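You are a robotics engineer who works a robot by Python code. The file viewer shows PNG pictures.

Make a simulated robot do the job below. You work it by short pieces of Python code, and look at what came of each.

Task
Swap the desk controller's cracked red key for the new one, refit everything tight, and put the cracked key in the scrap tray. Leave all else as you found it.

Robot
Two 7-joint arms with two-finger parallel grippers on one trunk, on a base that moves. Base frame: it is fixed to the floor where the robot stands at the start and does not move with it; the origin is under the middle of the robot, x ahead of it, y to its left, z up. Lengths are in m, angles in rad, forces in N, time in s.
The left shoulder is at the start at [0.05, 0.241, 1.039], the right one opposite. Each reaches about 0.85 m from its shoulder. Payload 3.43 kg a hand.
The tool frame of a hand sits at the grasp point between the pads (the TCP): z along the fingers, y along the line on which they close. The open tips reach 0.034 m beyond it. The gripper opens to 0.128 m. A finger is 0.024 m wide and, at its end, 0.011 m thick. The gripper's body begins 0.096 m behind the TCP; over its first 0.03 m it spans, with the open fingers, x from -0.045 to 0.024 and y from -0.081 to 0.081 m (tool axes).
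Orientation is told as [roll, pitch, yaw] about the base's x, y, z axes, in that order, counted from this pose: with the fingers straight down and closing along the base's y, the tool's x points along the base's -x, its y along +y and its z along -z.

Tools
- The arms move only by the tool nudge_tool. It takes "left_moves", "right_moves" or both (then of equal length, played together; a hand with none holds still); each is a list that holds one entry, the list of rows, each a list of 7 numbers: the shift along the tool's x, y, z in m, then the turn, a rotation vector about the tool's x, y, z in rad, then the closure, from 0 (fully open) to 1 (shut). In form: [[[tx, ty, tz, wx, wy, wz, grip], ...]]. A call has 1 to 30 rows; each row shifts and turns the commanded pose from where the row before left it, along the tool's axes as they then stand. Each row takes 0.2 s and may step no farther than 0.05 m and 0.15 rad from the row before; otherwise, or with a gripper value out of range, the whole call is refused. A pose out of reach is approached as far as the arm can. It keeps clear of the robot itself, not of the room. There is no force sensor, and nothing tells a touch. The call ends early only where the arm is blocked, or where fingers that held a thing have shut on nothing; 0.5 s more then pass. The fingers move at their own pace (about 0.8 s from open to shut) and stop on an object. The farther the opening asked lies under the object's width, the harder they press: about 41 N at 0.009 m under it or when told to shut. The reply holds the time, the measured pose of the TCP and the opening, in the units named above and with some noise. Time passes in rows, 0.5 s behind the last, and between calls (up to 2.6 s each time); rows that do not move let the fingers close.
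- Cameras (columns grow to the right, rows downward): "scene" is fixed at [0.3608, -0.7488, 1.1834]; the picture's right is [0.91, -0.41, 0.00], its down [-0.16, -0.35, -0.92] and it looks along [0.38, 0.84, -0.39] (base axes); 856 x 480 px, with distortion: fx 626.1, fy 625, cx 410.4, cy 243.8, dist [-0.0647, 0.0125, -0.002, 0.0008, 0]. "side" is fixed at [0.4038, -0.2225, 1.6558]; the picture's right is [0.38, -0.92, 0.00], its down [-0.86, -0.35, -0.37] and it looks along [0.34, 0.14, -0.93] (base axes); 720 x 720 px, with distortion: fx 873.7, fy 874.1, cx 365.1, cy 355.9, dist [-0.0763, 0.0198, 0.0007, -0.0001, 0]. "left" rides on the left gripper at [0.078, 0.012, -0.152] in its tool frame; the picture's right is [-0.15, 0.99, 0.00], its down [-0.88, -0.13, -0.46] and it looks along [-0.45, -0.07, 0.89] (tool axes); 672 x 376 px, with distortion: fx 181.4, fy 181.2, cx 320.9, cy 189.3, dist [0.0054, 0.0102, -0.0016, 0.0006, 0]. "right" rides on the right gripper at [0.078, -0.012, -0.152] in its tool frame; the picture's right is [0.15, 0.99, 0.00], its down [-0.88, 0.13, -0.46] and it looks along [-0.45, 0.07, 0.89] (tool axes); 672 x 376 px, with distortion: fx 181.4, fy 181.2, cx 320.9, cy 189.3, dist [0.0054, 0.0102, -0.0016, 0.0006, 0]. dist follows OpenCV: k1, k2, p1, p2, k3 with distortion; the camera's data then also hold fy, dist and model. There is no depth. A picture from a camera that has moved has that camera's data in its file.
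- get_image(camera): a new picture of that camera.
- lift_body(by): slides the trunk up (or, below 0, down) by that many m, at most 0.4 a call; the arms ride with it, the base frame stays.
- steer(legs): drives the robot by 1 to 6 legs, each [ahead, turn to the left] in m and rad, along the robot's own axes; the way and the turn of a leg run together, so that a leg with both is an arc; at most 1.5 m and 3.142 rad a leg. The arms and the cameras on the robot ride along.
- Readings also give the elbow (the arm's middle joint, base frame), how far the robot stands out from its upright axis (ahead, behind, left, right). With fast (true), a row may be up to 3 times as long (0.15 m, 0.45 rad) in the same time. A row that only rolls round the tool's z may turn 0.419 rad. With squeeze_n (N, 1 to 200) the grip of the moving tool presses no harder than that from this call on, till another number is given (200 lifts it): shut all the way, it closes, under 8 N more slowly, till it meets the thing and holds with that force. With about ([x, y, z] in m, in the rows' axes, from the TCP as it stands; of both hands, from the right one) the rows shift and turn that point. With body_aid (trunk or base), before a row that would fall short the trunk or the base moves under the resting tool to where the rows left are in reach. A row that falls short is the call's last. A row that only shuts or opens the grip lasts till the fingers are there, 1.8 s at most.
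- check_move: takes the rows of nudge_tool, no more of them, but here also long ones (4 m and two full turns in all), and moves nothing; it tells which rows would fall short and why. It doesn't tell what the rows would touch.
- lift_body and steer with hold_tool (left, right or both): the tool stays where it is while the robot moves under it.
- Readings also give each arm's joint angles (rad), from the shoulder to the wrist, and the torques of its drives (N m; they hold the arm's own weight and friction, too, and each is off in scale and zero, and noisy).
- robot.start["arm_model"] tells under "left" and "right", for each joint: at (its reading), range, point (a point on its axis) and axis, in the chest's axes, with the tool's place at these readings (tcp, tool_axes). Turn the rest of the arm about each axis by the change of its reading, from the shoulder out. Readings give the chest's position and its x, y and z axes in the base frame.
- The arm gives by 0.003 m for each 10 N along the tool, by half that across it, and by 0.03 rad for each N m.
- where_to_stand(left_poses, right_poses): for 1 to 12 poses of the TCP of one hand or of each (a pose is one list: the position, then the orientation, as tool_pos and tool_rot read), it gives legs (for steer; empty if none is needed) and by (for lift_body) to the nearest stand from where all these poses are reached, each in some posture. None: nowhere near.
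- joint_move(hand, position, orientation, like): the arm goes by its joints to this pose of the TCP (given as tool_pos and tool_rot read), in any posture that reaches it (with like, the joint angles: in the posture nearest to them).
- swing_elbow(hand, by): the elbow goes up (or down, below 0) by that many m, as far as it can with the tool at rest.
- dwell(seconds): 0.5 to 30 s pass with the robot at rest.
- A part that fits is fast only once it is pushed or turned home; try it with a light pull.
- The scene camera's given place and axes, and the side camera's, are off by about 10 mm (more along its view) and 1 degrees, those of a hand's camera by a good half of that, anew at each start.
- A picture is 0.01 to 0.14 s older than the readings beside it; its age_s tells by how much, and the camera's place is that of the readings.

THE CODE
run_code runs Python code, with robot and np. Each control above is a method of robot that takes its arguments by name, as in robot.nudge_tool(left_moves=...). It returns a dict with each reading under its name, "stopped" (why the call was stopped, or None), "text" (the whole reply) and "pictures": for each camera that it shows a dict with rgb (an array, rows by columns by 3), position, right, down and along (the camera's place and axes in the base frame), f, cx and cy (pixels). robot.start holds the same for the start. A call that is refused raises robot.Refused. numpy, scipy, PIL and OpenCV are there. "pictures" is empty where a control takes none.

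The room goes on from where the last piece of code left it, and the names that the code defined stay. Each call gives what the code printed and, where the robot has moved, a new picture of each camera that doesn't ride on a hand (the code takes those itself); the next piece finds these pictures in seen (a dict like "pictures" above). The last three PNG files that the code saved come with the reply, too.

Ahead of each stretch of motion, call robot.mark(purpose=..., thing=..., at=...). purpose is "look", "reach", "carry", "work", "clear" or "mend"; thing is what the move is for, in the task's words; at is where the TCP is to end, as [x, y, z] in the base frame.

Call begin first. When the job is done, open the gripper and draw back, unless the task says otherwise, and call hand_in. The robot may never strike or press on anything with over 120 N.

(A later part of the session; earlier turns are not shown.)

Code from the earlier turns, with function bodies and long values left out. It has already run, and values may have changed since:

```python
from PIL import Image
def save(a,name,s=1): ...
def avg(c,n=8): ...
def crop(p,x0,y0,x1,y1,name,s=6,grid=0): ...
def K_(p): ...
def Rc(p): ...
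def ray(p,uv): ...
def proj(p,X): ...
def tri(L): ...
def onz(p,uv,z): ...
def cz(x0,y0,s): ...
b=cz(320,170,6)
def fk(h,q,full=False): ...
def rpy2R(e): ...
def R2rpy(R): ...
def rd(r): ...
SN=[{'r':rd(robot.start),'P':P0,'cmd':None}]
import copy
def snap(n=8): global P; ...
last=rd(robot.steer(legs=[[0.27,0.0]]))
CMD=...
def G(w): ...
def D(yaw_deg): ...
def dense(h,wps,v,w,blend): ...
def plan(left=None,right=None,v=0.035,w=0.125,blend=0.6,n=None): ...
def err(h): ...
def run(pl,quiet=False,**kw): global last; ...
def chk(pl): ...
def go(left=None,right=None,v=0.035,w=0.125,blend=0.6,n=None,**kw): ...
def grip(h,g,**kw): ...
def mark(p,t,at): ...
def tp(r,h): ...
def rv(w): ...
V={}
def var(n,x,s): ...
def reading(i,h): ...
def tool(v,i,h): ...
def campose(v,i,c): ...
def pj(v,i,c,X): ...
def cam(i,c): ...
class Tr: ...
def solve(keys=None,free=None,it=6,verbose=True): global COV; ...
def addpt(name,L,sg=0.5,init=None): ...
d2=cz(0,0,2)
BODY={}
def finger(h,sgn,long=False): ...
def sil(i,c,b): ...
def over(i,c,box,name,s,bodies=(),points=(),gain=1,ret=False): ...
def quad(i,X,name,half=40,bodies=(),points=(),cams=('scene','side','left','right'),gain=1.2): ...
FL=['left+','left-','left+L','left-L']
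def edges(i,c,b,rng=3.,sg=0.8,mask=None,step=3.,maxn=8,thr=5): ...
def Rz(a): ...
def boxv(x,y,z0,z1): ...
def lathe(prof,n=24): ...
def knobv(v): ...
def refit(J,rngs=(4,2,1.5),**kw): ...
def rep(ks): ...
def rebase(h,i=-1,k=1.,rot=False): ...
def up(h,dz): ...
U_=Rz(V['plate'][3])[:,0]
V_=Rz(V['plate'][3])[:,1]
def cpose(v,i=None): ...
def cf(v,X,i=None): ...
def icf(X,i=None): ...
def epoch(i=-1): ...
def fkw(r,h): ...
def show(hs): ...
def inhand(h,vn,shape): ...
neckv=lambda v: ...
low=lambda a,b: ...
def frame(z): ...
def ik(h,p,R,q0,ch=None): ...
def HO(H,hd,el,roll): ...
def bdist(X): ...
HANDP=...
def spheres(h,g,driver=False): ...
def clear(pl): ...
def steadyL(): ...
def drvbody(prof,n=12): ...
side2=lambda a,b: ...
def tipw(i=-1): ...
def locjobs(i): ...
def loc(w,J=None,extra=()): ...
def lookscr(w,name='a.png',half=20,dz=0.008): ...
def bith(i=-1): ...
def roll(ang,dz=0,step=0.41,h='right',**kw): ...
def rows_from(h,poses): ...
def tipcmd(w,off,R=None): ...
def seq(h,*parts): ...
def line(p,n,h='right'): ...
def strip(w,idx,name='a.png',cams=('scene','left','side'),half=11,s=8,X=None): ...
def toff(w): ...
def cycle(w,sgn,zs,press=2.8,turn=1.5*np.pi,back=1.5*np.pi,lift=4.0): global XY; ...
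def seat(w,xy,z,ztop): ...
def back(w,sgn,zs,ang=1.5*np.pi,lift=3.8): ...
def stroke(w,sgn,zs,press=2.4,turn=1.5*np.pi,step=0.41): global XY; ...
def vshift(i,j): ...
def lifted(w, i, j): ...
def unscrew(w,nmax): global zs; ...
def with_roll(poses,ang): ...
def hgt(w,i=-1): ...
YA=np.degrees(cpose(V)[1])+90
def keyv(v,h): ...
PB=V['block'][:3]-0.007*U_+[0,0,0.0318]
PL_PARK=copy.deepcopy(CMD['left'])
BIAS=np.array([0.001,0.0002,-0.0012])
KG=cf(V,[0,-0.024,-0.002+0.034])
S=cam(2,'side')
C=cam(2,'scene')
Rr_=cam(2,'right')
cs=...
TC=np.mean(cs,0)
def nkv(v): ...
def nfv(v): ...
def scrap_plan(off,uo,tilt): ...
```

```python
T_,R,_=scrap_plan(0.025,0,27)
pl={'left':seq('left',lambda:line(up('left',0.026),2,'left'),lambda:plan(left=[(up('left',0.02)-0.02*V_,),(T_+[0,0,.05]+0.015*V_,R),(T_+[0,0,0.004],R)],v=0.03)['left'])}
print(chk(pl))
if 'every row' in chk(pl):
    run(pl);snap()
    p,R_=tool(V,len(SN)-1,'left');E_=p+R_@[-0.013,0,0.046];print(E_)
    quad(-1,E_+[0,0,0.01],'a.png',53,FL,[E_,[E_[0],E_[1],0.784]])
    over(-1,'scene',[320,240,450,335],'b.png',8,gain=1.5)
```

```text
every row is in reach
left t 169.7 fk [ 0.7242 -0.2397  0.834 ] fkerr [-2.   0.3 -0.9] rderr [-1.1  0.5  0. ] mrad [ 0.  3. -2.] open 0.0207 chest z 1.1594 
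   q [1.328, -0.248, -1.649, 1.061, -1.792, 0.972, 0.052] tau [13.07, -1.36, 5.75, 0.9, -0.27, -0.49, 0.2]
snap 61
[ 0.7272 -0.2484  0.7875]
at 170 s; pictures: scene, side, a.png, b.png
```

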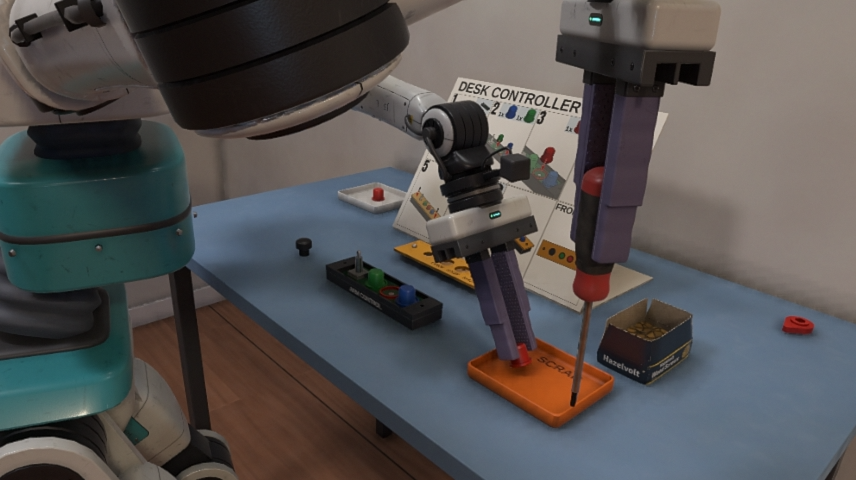

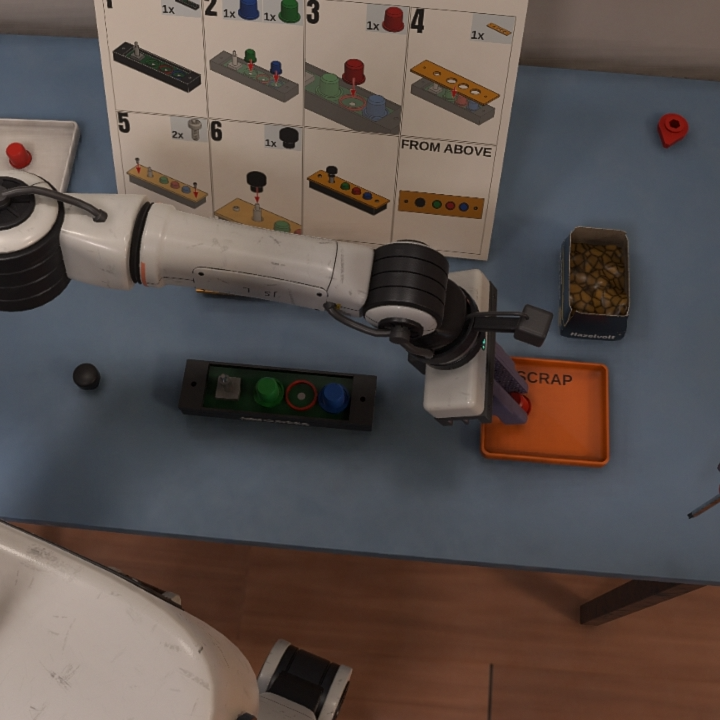

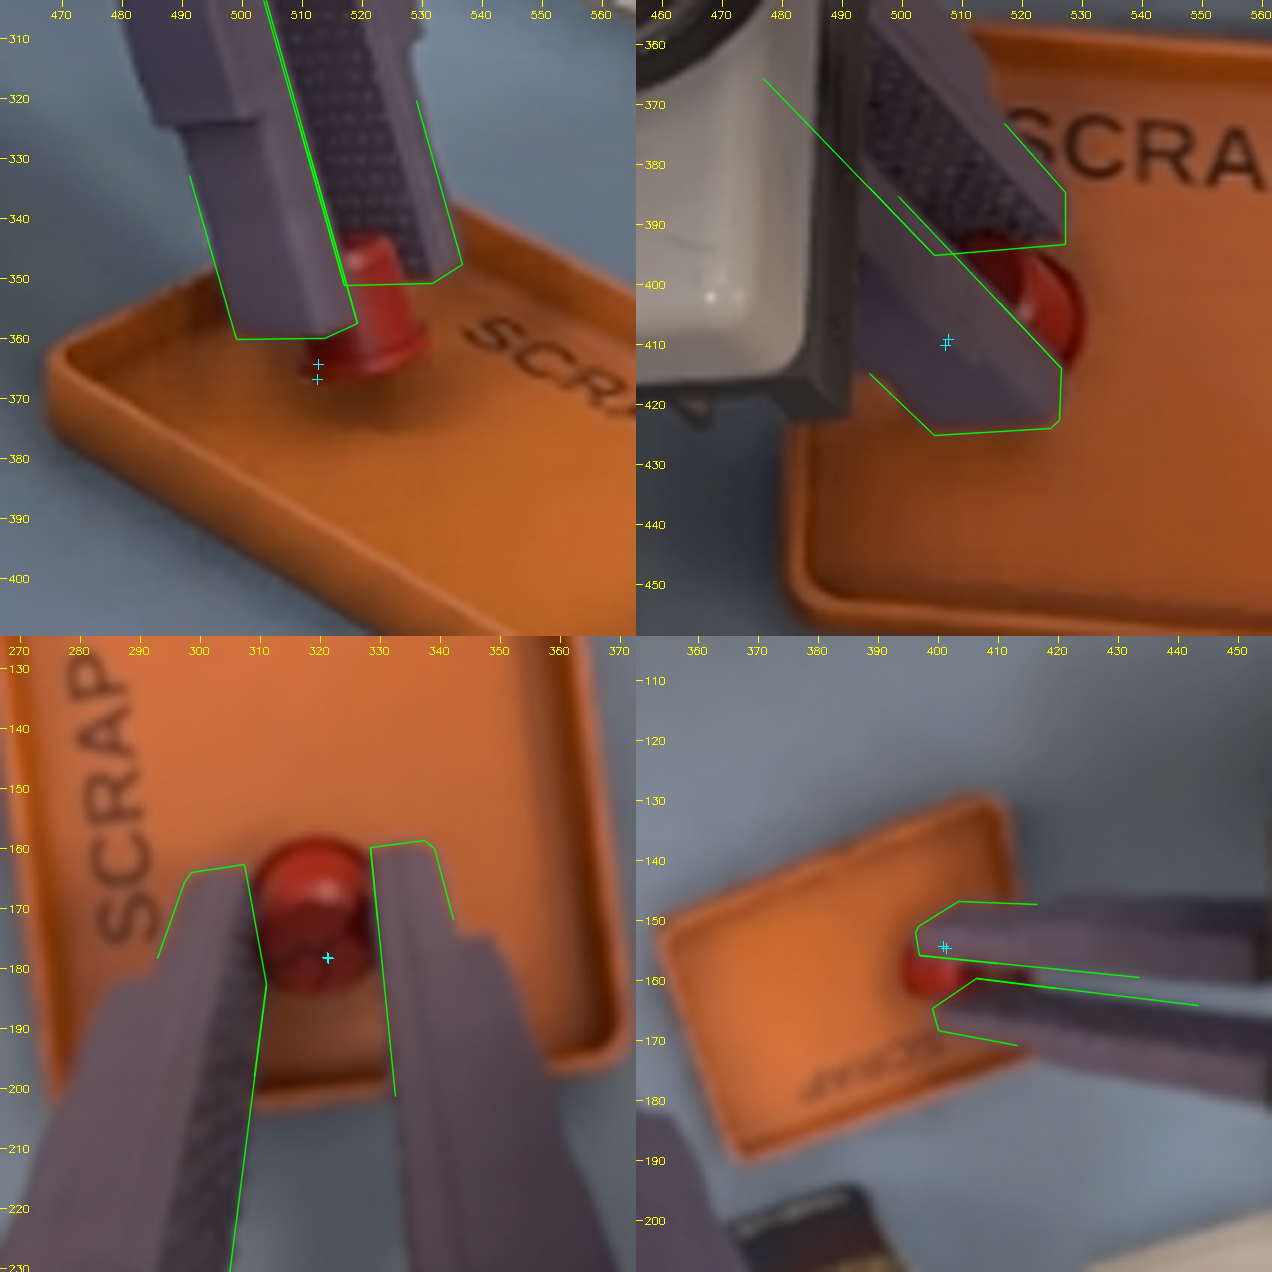

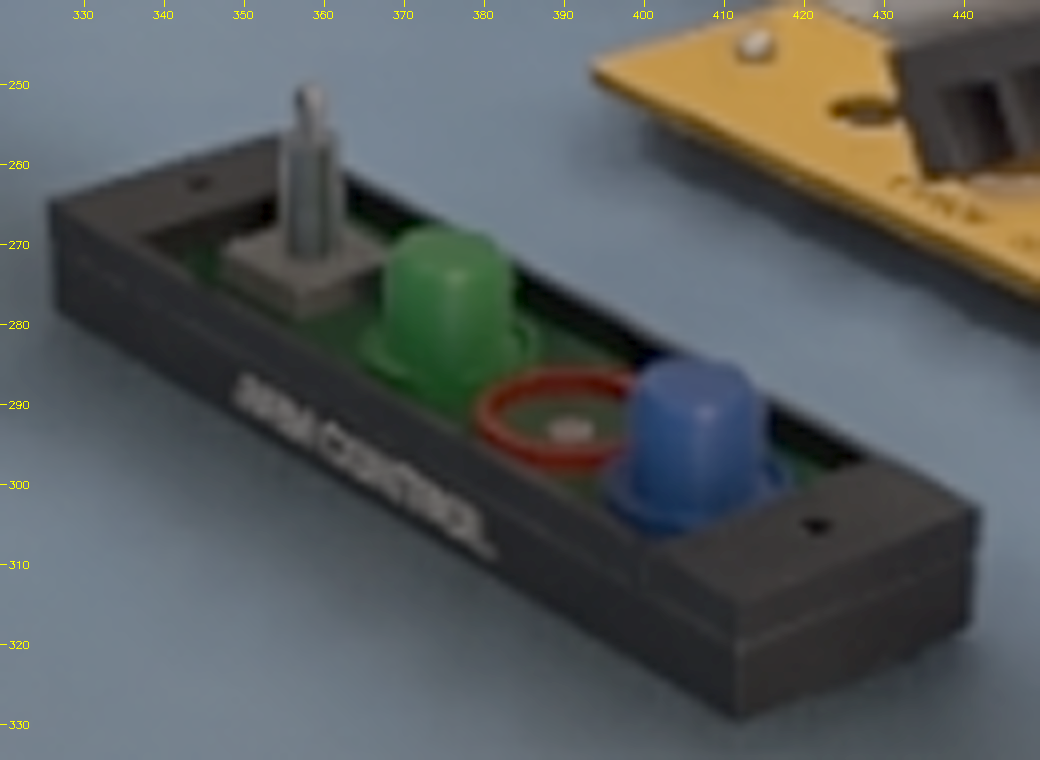

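```python
go(left=[(up('left',-0.004),)],n=2)
mark('clear','cracked red key',up('left',0.05))
grip('left',G(0.044))
NKG=V['nk']+[0,0,0.023]
mark('reach','new red key',NKG)
p0,R_,_=CMD['left']
pl=plan(left=[(p0-0.04*R_[:,2]+[0,0,.04],),([0.68,0.0,0.925],D(YA)),([0.72,0.31,0.915],D(YA)),(NKG+[-0.01,0,0.06],),(NKG+[0,0,0.022],None,G(0.042))],v=0.045)
def boardclear(pl,h='left'):
    o=[]
    for p,R,g in pl[h]:
        X=p+HANDP@R.T;dv=np.maximum(X@V_-0.005,0);dz=np.maximum(X[:,2]-1.045,0);o.append(np.sqrt(np.maximum(bdist(X),0)**2+dv**2+dz**2).min())
    return (np.array(o)*1e3).round(0)
print(boardclear(pl),[round(p[2]-.034,3) for p,R,g in pl['left']],chk(pl))
if 'every row' in chk(pl) and boardclear(pl).min()>25:
    run(pl);snap();i=len(SN)-1
    refit([(i,'left',b_,None) for b_ in('nk','nf')]+[(i,'scene',b_,None) for b_ in FL]+[(i,'side',b_,None) for b_ in FL]+[(i,'left','caseB',None)],(2.5,1.5),free=['nk',f'Tleft{i}']);rep(['nk']);rebase('left',k=0)
    quad(-1,V['nk'],'a.png',53,FL+['nk','nf'])
```

```text
left t 170.6 fk [ 0.7246 -0.2392  0.831 ] fkerr [-1.6  0.9  0.1] rderr [-0.6  0.3  0.1] mrad [ 1.  1. -0.] open 0.0207 chest z 1.1595 
   q [1.323, -0.248, -1.653, 1.058, -1.796, 0.967, 0.052] tau [12.72, -1.32, 5.41, 0.85, -0.12, -0.51, 0.12]
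left t 171.3 fk [ 0.7246 -0.2392  0.8309] fkerr [-1.6  0.9 -0. ] rderr [-0.5  0.4  0. ] mrad [ 1.  1. -1.] open 0.0436 chest z 1.1594 
   q [1.323, -0.248, -1.653, 1.058, -1.796, 0.967, 0.051] tau [12.52, -1.89, 5.79, 0.73, -0.22, -0.53, 0.16]
[131. 149. 156. 156. 155. 154. 153. 145. 131. 117. 101.  87.  72.  69.  80.  88.  62.  42.  37.] [np.float64(0.817), np.float64(0.855), np.float64(0.873), np.float64(0.878), np.float64(0.882), np.float64(0.885), np.float64(0.889), np.float64(0.89), np.float64(0.889), np.float64(0.888), np.float64(0.886), np.float64(0.885), np.float64(0.884), np.float64(0.882), np.float64(0.878), np.float64(0.871), np.float64(0.86), np.float64(0.836), np.float64(0.819)] every row is in reach
left t 175.8 fk [0.8125 0.3913 0.8529] fkerr [0.  0.8 0.1] rderr [-0.1  0.8 -0.8] mrad [-1.  1.  1.] open 0.041 chest z 1.1586 
   q [1.492, 0.888, -1.674, 1.223, -1.56, 1.4, -0.949] tau [13.08, 1.96, 5.78, -0.3, -0.21, -0.12, 0.13]
snap 62
n 3666 med 0.147 rms 0.413
n 3666 med 0.147 rms 0.412
nk [0.8131 0.3913 0.8067] [0.3 0.5 0.7]
offset left [ 0.4  0.6 -0.1] [-1.3  0.8 -0.8]
at 176 s; pictures: scene, side, a.png
```

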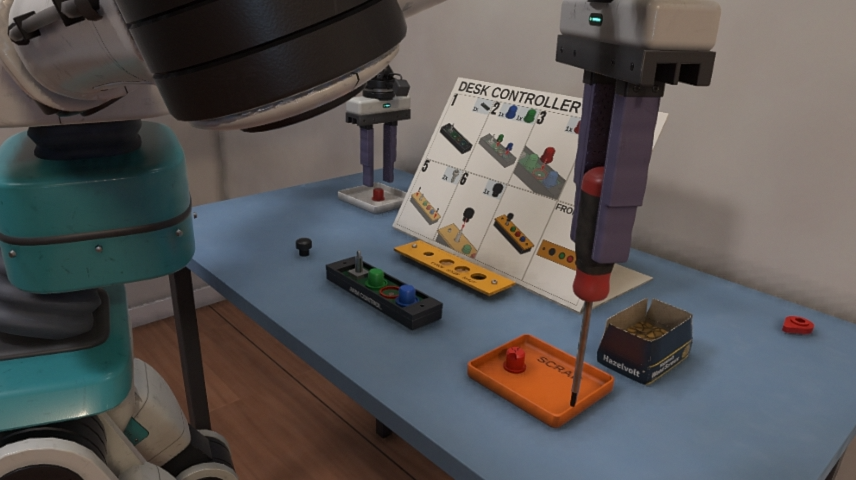

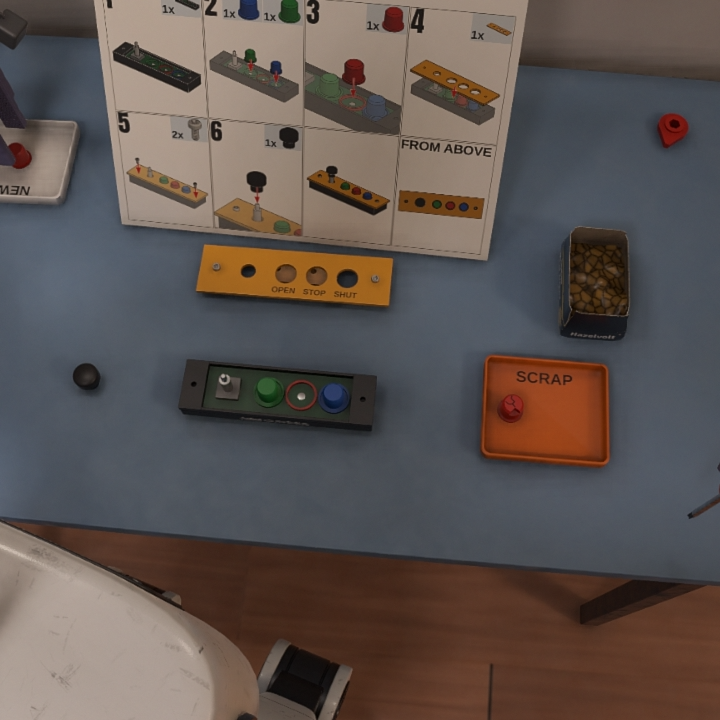

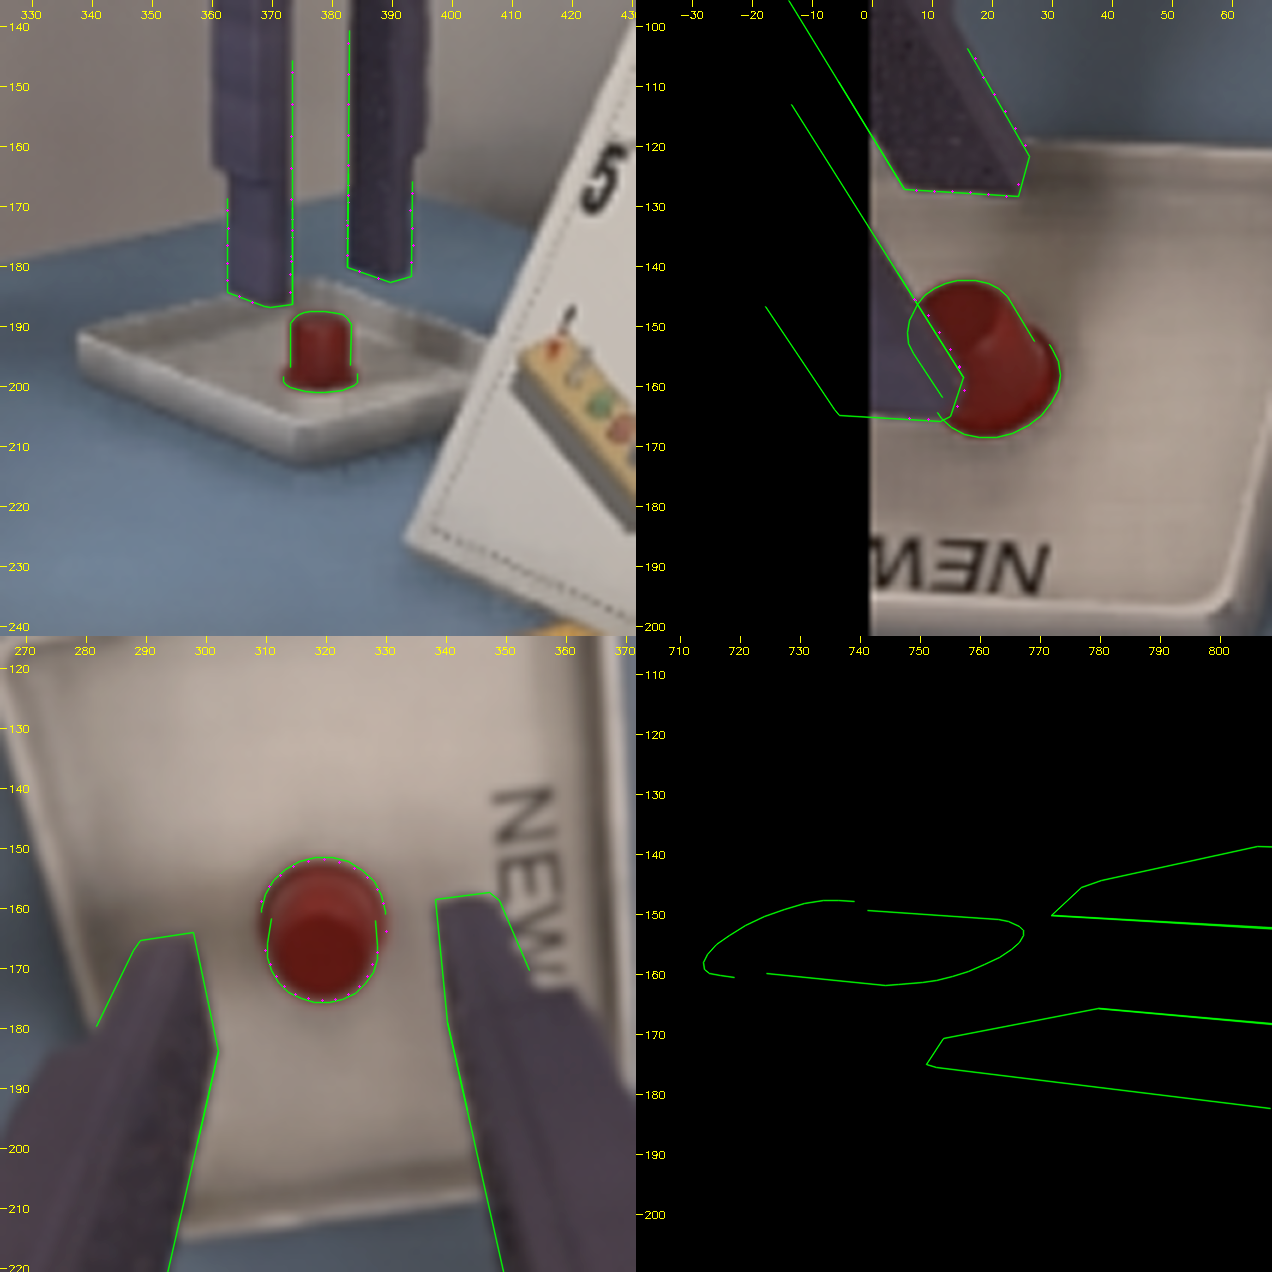

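```python
NKG=V['nk']+[0,0,0.0232]
go(left=[(NKG+[0,-0.0003,-0.0007],None,G(0.036))],n=4)
grip('left',1.0)
snap()
mark('carry','new red key',KG)
pl=plan(left=[(NKG+[-0.005,0,0.05],),([0.72,0.30,0.91],),(KG+[0.012,0.04,0.062],),(KG+BIAS+[0,0,0.045],)],v=0.042)
pl={'left':seq('left',lambda:pl['left'],lambda:line(KG+BIAS+[0,0,0.008],4,'left'))}
print(boardclear(pl),[(icf(p-[0,0,.046])*1e3).round(0).tolist() for p,R,g in pl['left']],chk(pl))
if 'every row' in chk(pl) and boardclear(pl).min()>25 and last['left_opening']>0.018:
    run(pl);snap(16)
    quad(-1,cf(V,[0,-0.024,0.0]),'a.png',32,gain=1.5)
```

```text
left t 177.4 fk [0.8123 0.391  0.8301] fkerr [-0.8 -0.   0.9] rderr [-0.3  1.1  0.5] mrad [-1. -0. -1.] open 0.0347 chest z 1.1586 
   q [1.449, 0.876, -1.679, 1.204, -1.571, 1.354, -0.955] tau [13.13, 1.34, 5.69, -0.32, -0.23, -0.03, 0.2]
left t 178.6 fk [0.8123 0.391  0.8301] fkerr [-0.8 -0.   0.9] rderr [-0.3  1.   0.6] mrad [-1. -0. -1.] open 0.0209 chest z 1.1586 
   q [1.449, 0.876, -1.679, 1.204, -1.571, 1.354, -0.955] tau [13.33, 1.42, 5.87, -0.55, -0.19, -0.05, 0.17]
snap 63
[ 37.  46.  69.  79.  70.  64.  74.  89. 103. 117. 131. 145. 156. 161. 156. 152. 147. 142.] [[269.0, 350.0, -8.0], [254.0, 344.0, 21.0], [223.0, 327.0, 35.0], [189.0, 307.0, 44.0], [158.0, 282.0, 51.0], [137.0, 249.0, 52.0], [119.0, 211.0, 51.0], [101.0, 174.0, 51.0], [84.0, 137.0, 50.0], [66.0, 100.0, 50.0], [48.0, 63.0, 49.0], [30.0, 26.0, 47.0], [11.0, -8.0, 37.0], [1.0, -24.0, 30.0], [1.0, -24.0, 21.0], [1.0, -24.0, 11.0], [1.0, -24.0, 2.0], [1.0, -24.0, -7.0]] every row is in reach
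left t 182.6 fk [ 0.6599 -0.0432  0.8507] fkerr [0.5 1.3 0.6] rderr [-0.8  1.  -0.3] mrad [-1.  1.  1.] open 0.0209 chest z 1.1564 
   q [1.51, 0.094, -1.724, 1.618, -1.639, 1.414, 0.248] tau [11.84, 1.16, 6.07, 0.24, -0.26, -0.14, 0.25]
snap 64
at 183 s; pictures: scene, side, a.png
```

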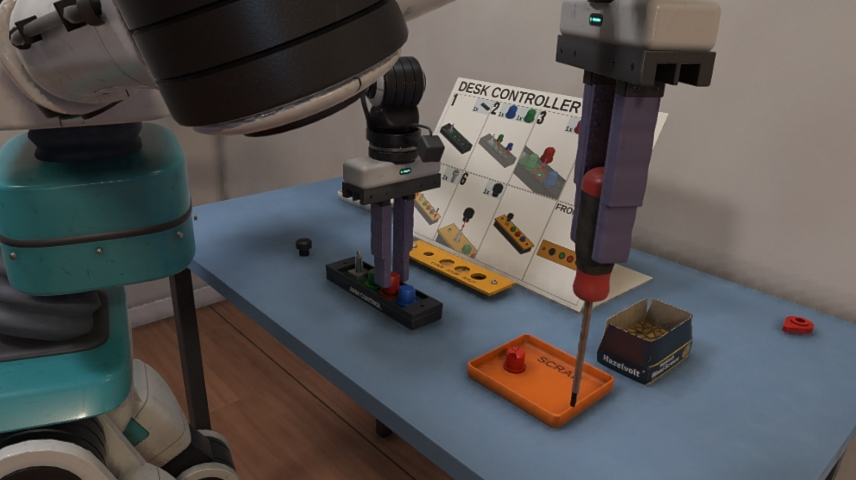

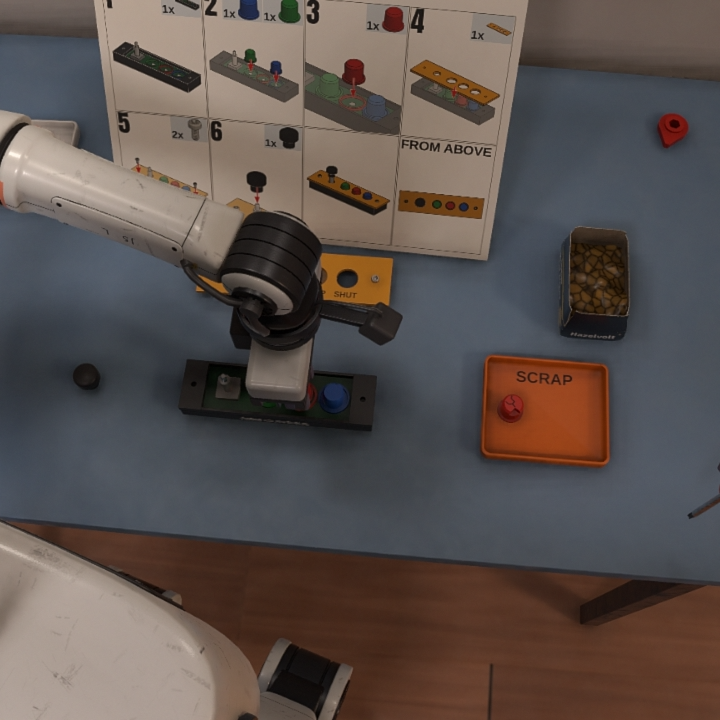

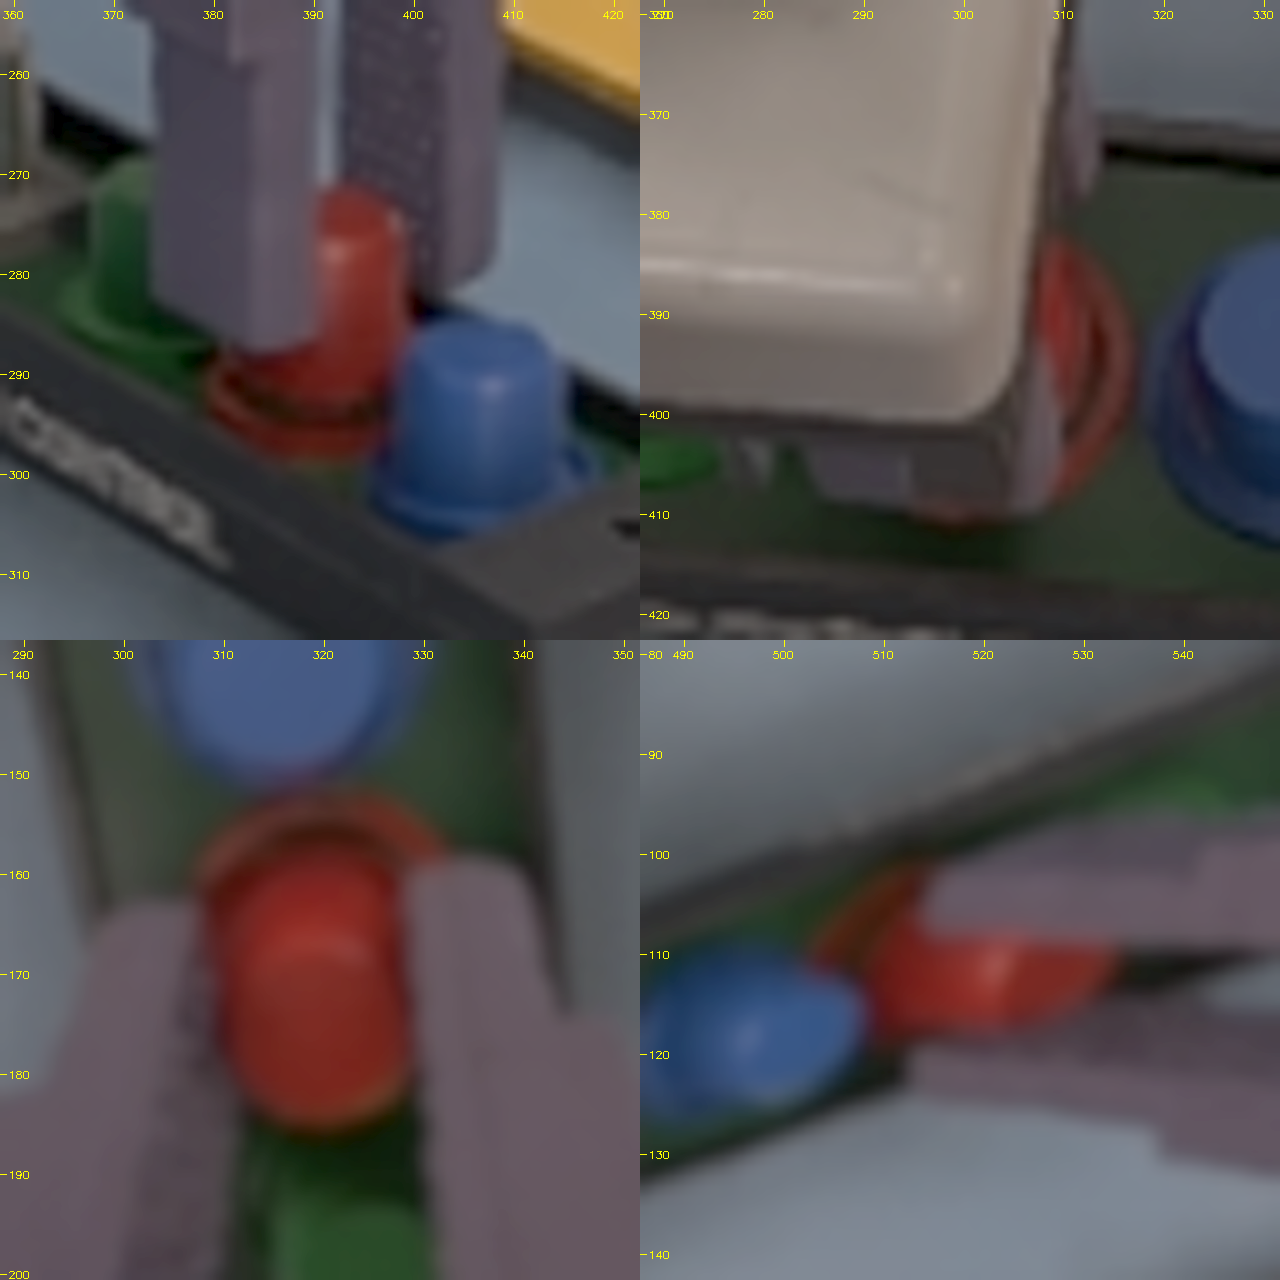

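```python
var('ring',[0,-0.024,-0.010,0.0162],[.002,.002,.002,.001])
BODY['ring']=(lambda v,i:cf(v,lathe([(v['ring'][3],0),(v['ring'][3],-0.003)])+v['ring'][:3],i),None)
var('kBp',[0,-0.058,0.010],.002);var('kGp',[0,0.010,0.010],.002)
BODY['kB2']=(lambda v,i:cf(v,nkv(v)+v['kBp'],i),lambda a,b:a<48 and b<48);BODY['kG2']=(lambda v,i:cf(v,nkv(v)+v['kGp'],i),lambda a,b:a<48 and b<48)
var('nkh',[0,0,0.0234],[.002,.0005,.001])
BODY['nkH']=(inhand('left','nkh',nkv),lambda a,b:a<48 or b<48);BODY['nfH']=(inhand('left','nkh',nfv),low)
J=[(62,'side','ring',None),(62,'scene','ring',lambda u:u[0]<396),(58,'left','ring',lambda u:u[1]<170),(64,'left','ring',lambda u:u[1]<159),(59,'left','ring',lambda u:u[1]<159),(62,'right','ring',lambda u:u[0]>510 or u[1]<109)]
J+=[(i,c,b_,None) for i,c in[(62,'side'),(62,'scene'),(58,'left'),(64,'left'),(59,'left')] for b_ in('kB2','kG2')]
J+=[(i,'scene',b_,None) for i in(59,64) for b_ in FL]+[(i,'left','caseB',lambda u:u[1]<155) for i in(59,64)]+[(i,'left','table',lambda u:u[0]>420 and u[1]<200) for i in(59,64)]
J+=[(64,'left','nkH',lambda u:u[1]>179),(63,'left','nkH',lambda u:u[1]>179),(63,'left','nfH',lambda u:u[1]<163),(64,'scene','nkH',lambda u:u[0]>391 and u[1]<284),(64,'scene','nfH',lambda u:382<u[0]<396)]
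refit(J,(2,1.2),free=['ring','kBp','kGp','nkh','Tleft58','Tleft59','Tleft64']);rep(['ring','kBp','kGp','nkh'])
p,R_=tool(V,64,'left');kc=icf(p+R_@(V['nkh']+[0,0,0.022]));print('key bottom',kc*1e3,'ring',V['ring']*1e3)
p,R_=tool(V,59,'left');print('old grasp axis',icf(p+R_@[0,0,.045])*1e3);rebase('left',k=0)
quad(-1,cf(V,[0,-0.024,0.0]),'a.png',32,['ring','nkH','nfH','kB2','kG2'],gain=1.5)
```

```text
n 4038 med 0.155 rms 0.468
n 4009 med 0.153 rms 0.421
ring [ 0.     -0.0241 -0.0077  0.0161] [0.3 0.3 0.5 0.1]
kBp [-0.0003 -0.0587  0.0099] [0.3 0.3 0.6]
kGp [0.0003 0.0103 0.01  ] [0.3 0.5 0.7]
nkh [-0.0002 -0.0001  0.023 ] [0.3 0.3 0.5]
key bottom [  0.7577 -23.1999  -5.8209] ring [  0.0263 -24.1153  -7.6683  16.0766]
old grasp axis [ -0.1128 -24.9923 -12.4885]
offset left [-0.5  0.6  0.4] [-1.   0.7 -0.4]
at 183 s; pictures: a.png
```

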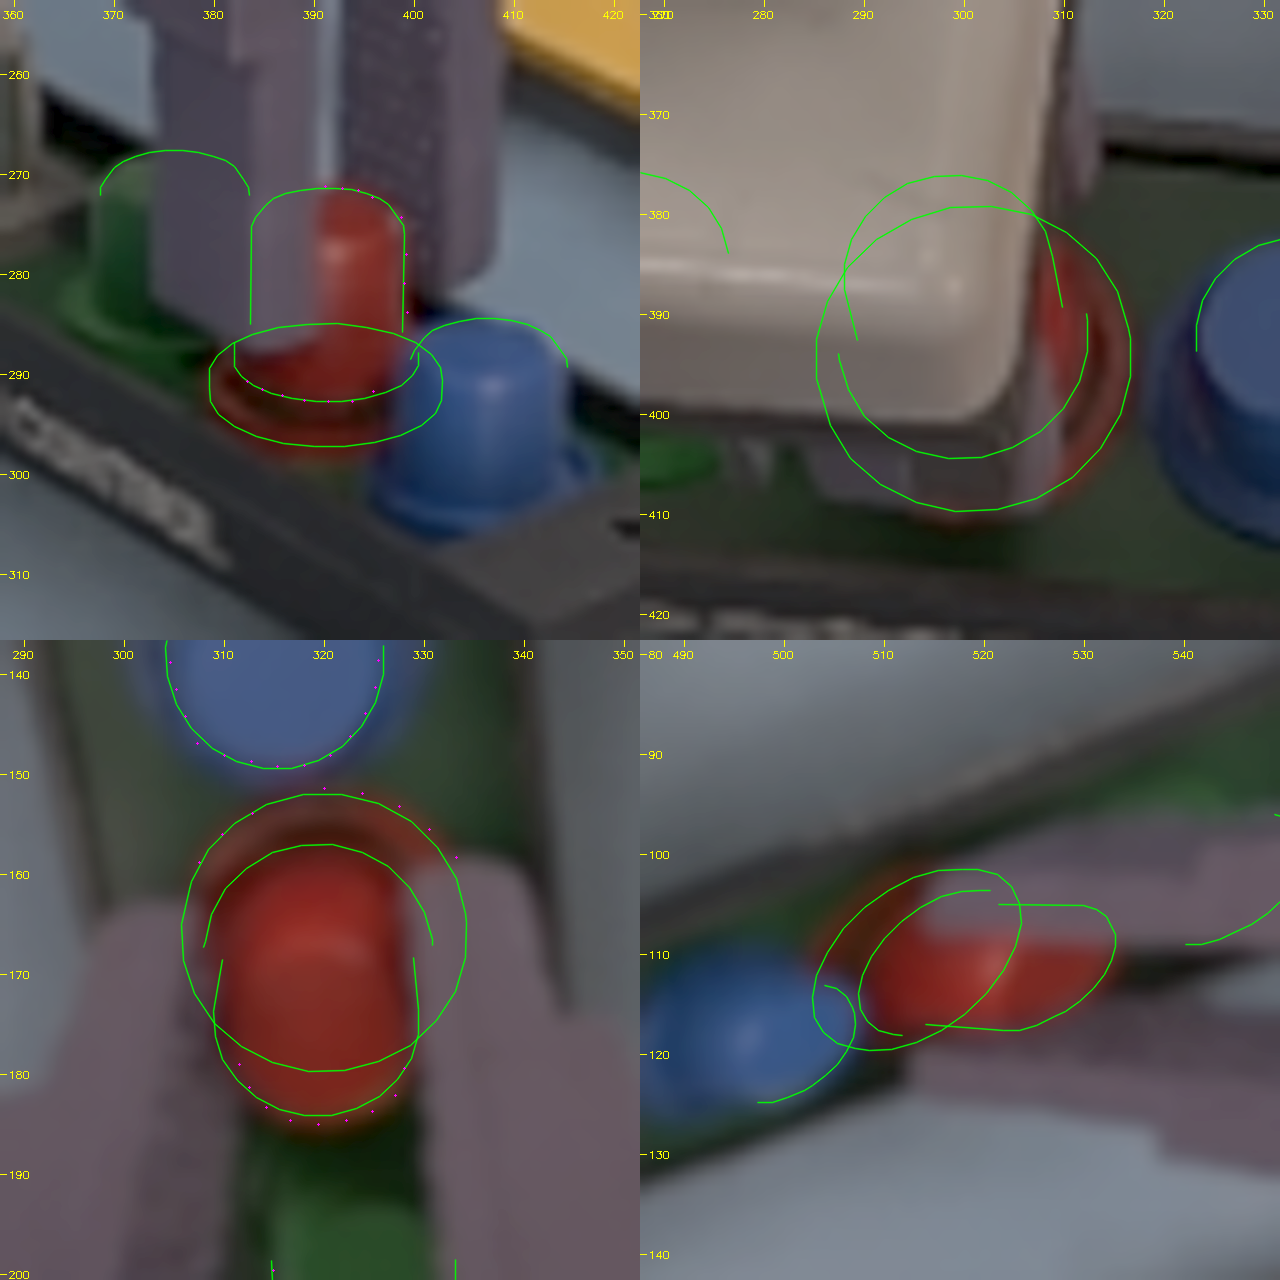

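```python
p0=CMD['left'][0]-0.0009*U_-0.0011*V_;R_=CMD['left'][1]
run({'left':[(p0-[0,0,z],R_,1.0) for z in(0.0005,0.002,0.0045,0.0075)]})
snap(12);i=len(SN)-1
def keyfit(i):
    J=[(i,'left','ring',lambda u:u[1]<159)]+[(i,'left',b_,None) for b_ in('kB2','kG2')]+[(i,'scene',b_,None) for b_ in FL]+[(i,'left','caseB',lambda u:u[1]<155),(i,'left','table',lambda u:u[0]>420 and u[1]<200),(i,'scene','nkH',lambda u:u[0]>391 and u[1]<284)]
    refit(J,(2,1.2),free=[f'Tleft{i}'],verbose=False)
    p,R_=tool(V,i,'left');print('key bottom',icf(p+R_@(V['nkh']+[0,0,0.022]))*1e3)
keyfit(i)
quad(-1,cf(V,[0,-0.024,0.0]),'a.png',32,['ring','nkH','nfH','kB2','kG2'],gain=1.5)
```

```text
left t 183.7 fk [ 0.6585 -0.0449  0.8434] fkerr [-0.2  0.8  0.8] rderr [-0.9  0.7  0.8] mrad [ 1.  3. -2.] open 0.0209 chest z 1.1564 
   q [1.497, 0.084, -1.733, 1.606, -1.648, 1.407, 0.246] tau [11.25, 0.13, 5.94, -0.44, -0.48, -0.29, 0.1]
snap 65
key bottom [ -0.6405 -24.5769 -12.4458]
at 184 s; pictures: scene, side, a.png
```

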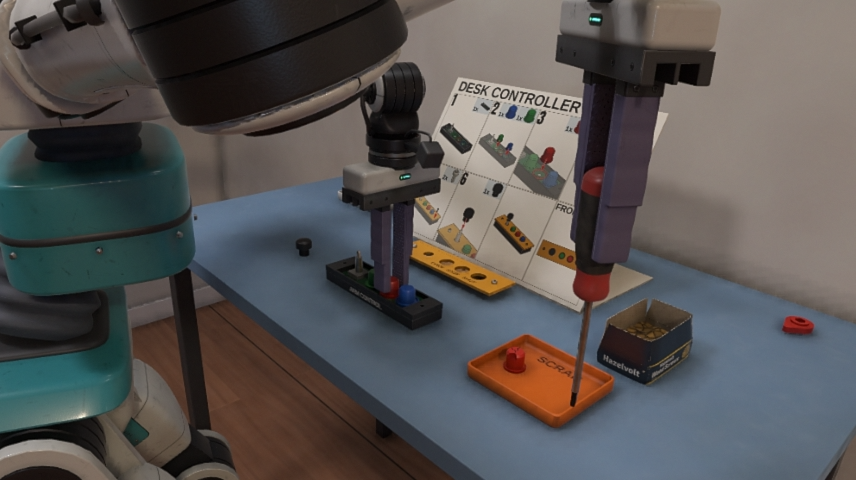

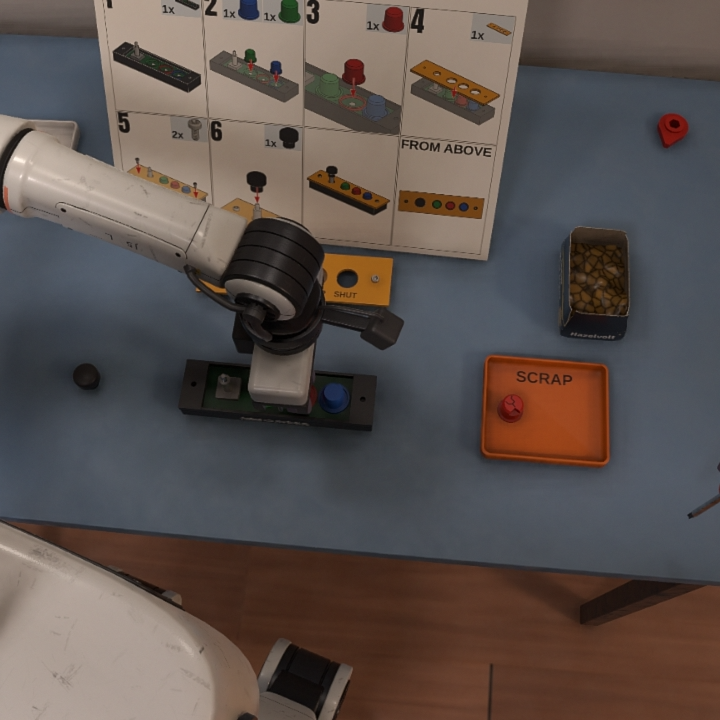

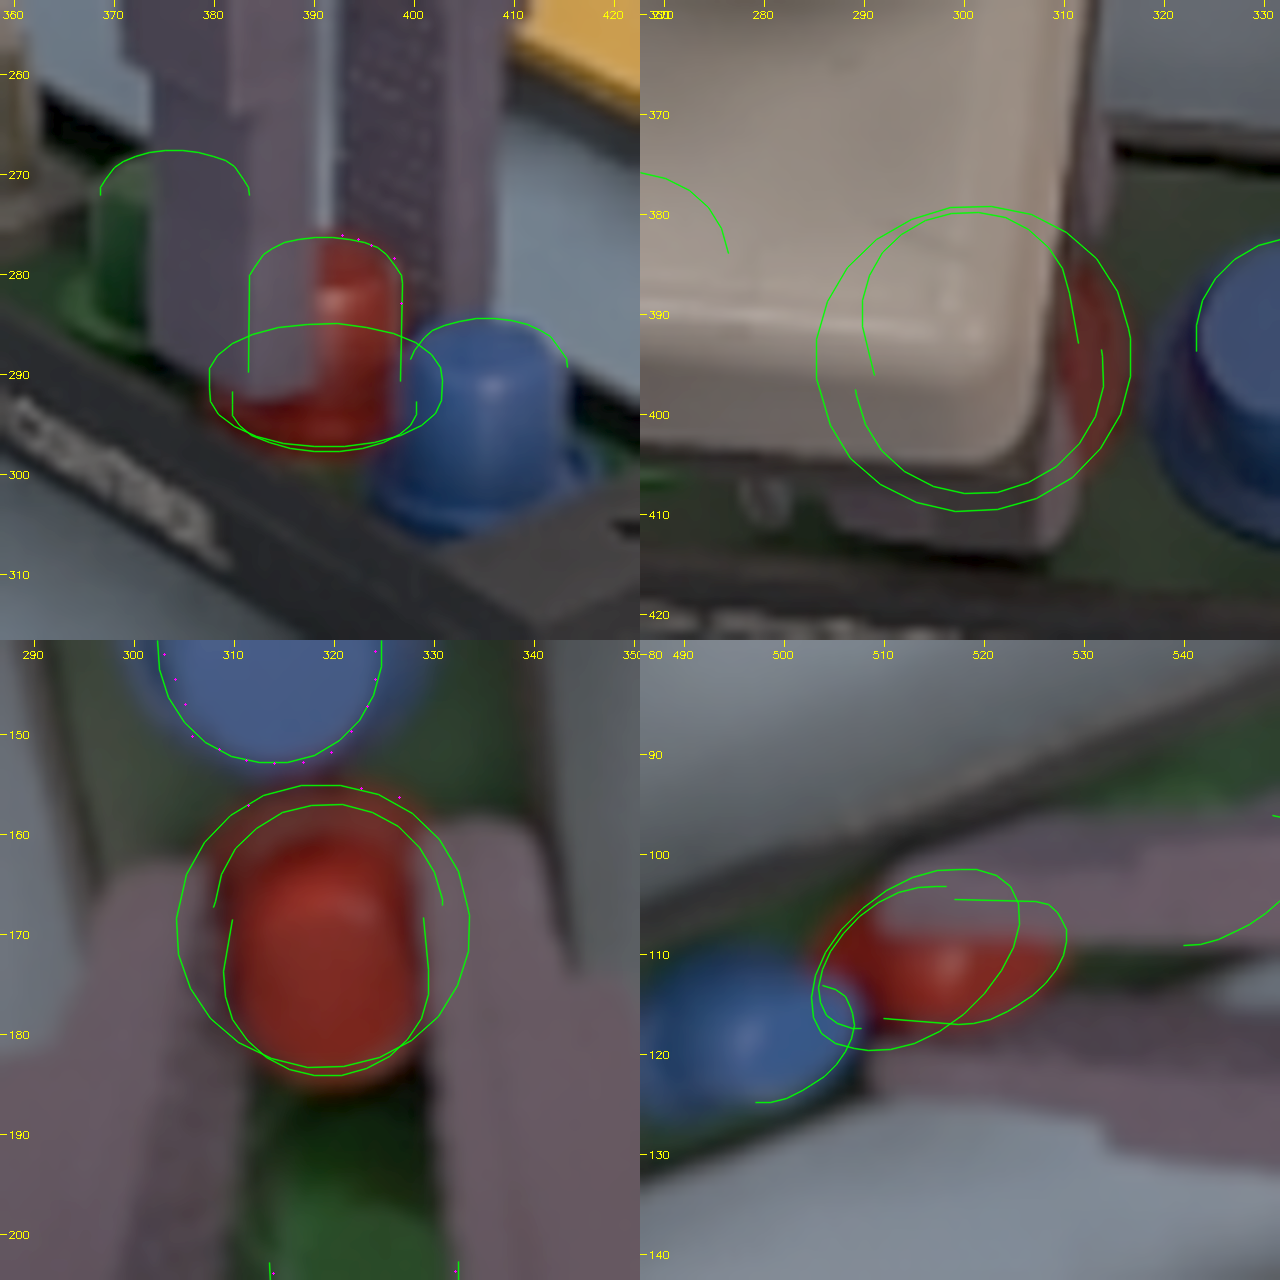

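```python
mark('work','new red key',up('left',-0.003))
go(left=[(up('left',-0.0028)+0.0003*U_+0.0002*V_,)],n=2)
snap();keyfit(len(SN)-1)
mark('clear','new red key',up('left',0.03))
run({'left':[(up('left',0.002),CMD['left'][1],1.0),(up('left',0.002),CMD['left'][1],G(0.04))]})
# pose of the parked plate
var('pp',[*PB[:2],0.7952,cpose(V)[1]],[.005,.005,.002,.05])
PLH=lambda v:boxv(v['plsz'][0],v['plsz'][1],-0.004,0)
BODY['plateP']=(lambda v,i:v['pp'][:3]+PLH(v)@Rz(v['pp'][3]).T,None)
refit([(62,c,'plateP',None) for c in('side','scene','right')]+[(58,'left','plateP',None),(65,'left','plateP',None)],(2.5,1.5),free=['pp']);rep(['pp']);print(PB,PL_PARK[0])
PG2=V['pp'][:3]+[0,0,0.027];RP_=D(np.degrees(V['pp'][3])+90)
mark('reach','plate of the desk controller',PG2)
pl={'left':seq('left',lambda:line(up('left',0.018),2,'left'),lambda:plan(left=[(up('left',0.015)+0.03*U_,None,G(0.06)),(PG2+[0,0,0.04]-0.012*U_,RP_,G(0.067)),(PG2+[0.0008,0,0.012],RP_,G(0.067))],v=0.028)['left'])}
print(boardclear(pl));run(pl);snap();i=len(SN)-1
refit([(i,'left','plateP',lambda u:u[1]<158)]+[(i,'scene',b_,None) for b_ in FL]+[(i,'left','caseB',None)],(2,1.5),free=[f'Tleft{i}']);rebase('left',k=0)
print((tool(V,i,'left')[0]-PG2)@Rz(V['pp'][3])*1e3)
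quad(-1,V['pp'][:3],'a.png',80,['plateP']+FL)
Image.fromarray(np.vstack([over(k,'side',[240,360,380,425],None,8,gain=1.4,ret=True) for k in(57,-1)])).save('b.png')
Image.fromarray(np.hstack([over(k,'scene',[355,255,425,315],None,9,gain=1.4,ret=True) for k in(57,-1)])).save('c.png')
```

```text
left t 184.3 fk [ 0.658  -0.0459  0.8422] fkerr [-1.  -0.5  2.5] rderr [-0.9  0.5  3.5] mrad [ 2.  4. -3.] open 0.0209 chest z 1.1557 
   q [1.496, 0.084, -1.733, 1.602, -1.648, 1.407, 0.241] tau [9.48, 1.14, 4.14, -0.61, -0.88, -0.54, 0.12]
snap 66
key bottom [ -0.2736 -24.7643 -12.7318]
left t 185.0 fk [ 0.6589 -0.0447  0.8425] fkerr [-0.1  0.8  0.8] rderr [ 1.2 -0.3 -1. ] mrad [ 0.  4. -2.] open 0.04 chest z 1.1574 
   q [1.494, 0.086, -1.735, 1.599, -1.649, 1.403, 0.237] tau [12.05, 1.05, 6.09, 0.04, -0.33, -0.13, 0.2]
n 4331 med 0.158 rms 0.44
n 4317 med 0.157 rms 0.426
pp [0.7872 0.019  0.7962 0.2909] [0.3 0.2 0.3 3.3]
[0.7873 0.0199 0.8228] [0.7873 0.0199 0.8208]
[143. 148. 140. 121.  97.  72.  48.  24.  13.]
left t 187.2 fk [0.787  0.0194 0.8367] fkerr [-1.   0.4  1.6] rderr [-0.5  0.1  0.6] mrad [ 2. -1. -1.] open 0.0666 chest z 1.1576 
   q [1.475, 0.141, -1.707, 1.192, -1.606, 1.398, -0.223] tau [15.14, 0.84, 5.66, -0.16, -0.33, -0.15, 0.22]
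snap 67
n 4413 med 0.161 rms 0.439
n 4408 med 0.16 rms 0.426
offset left [ 0.2  0.5 -0.8] [ 0.9 -0.6 -1.1]
[ 1.1347  0.1398 11.2338]
at 187 s; pictures: scene, side, a.png, b.png, c.png
```

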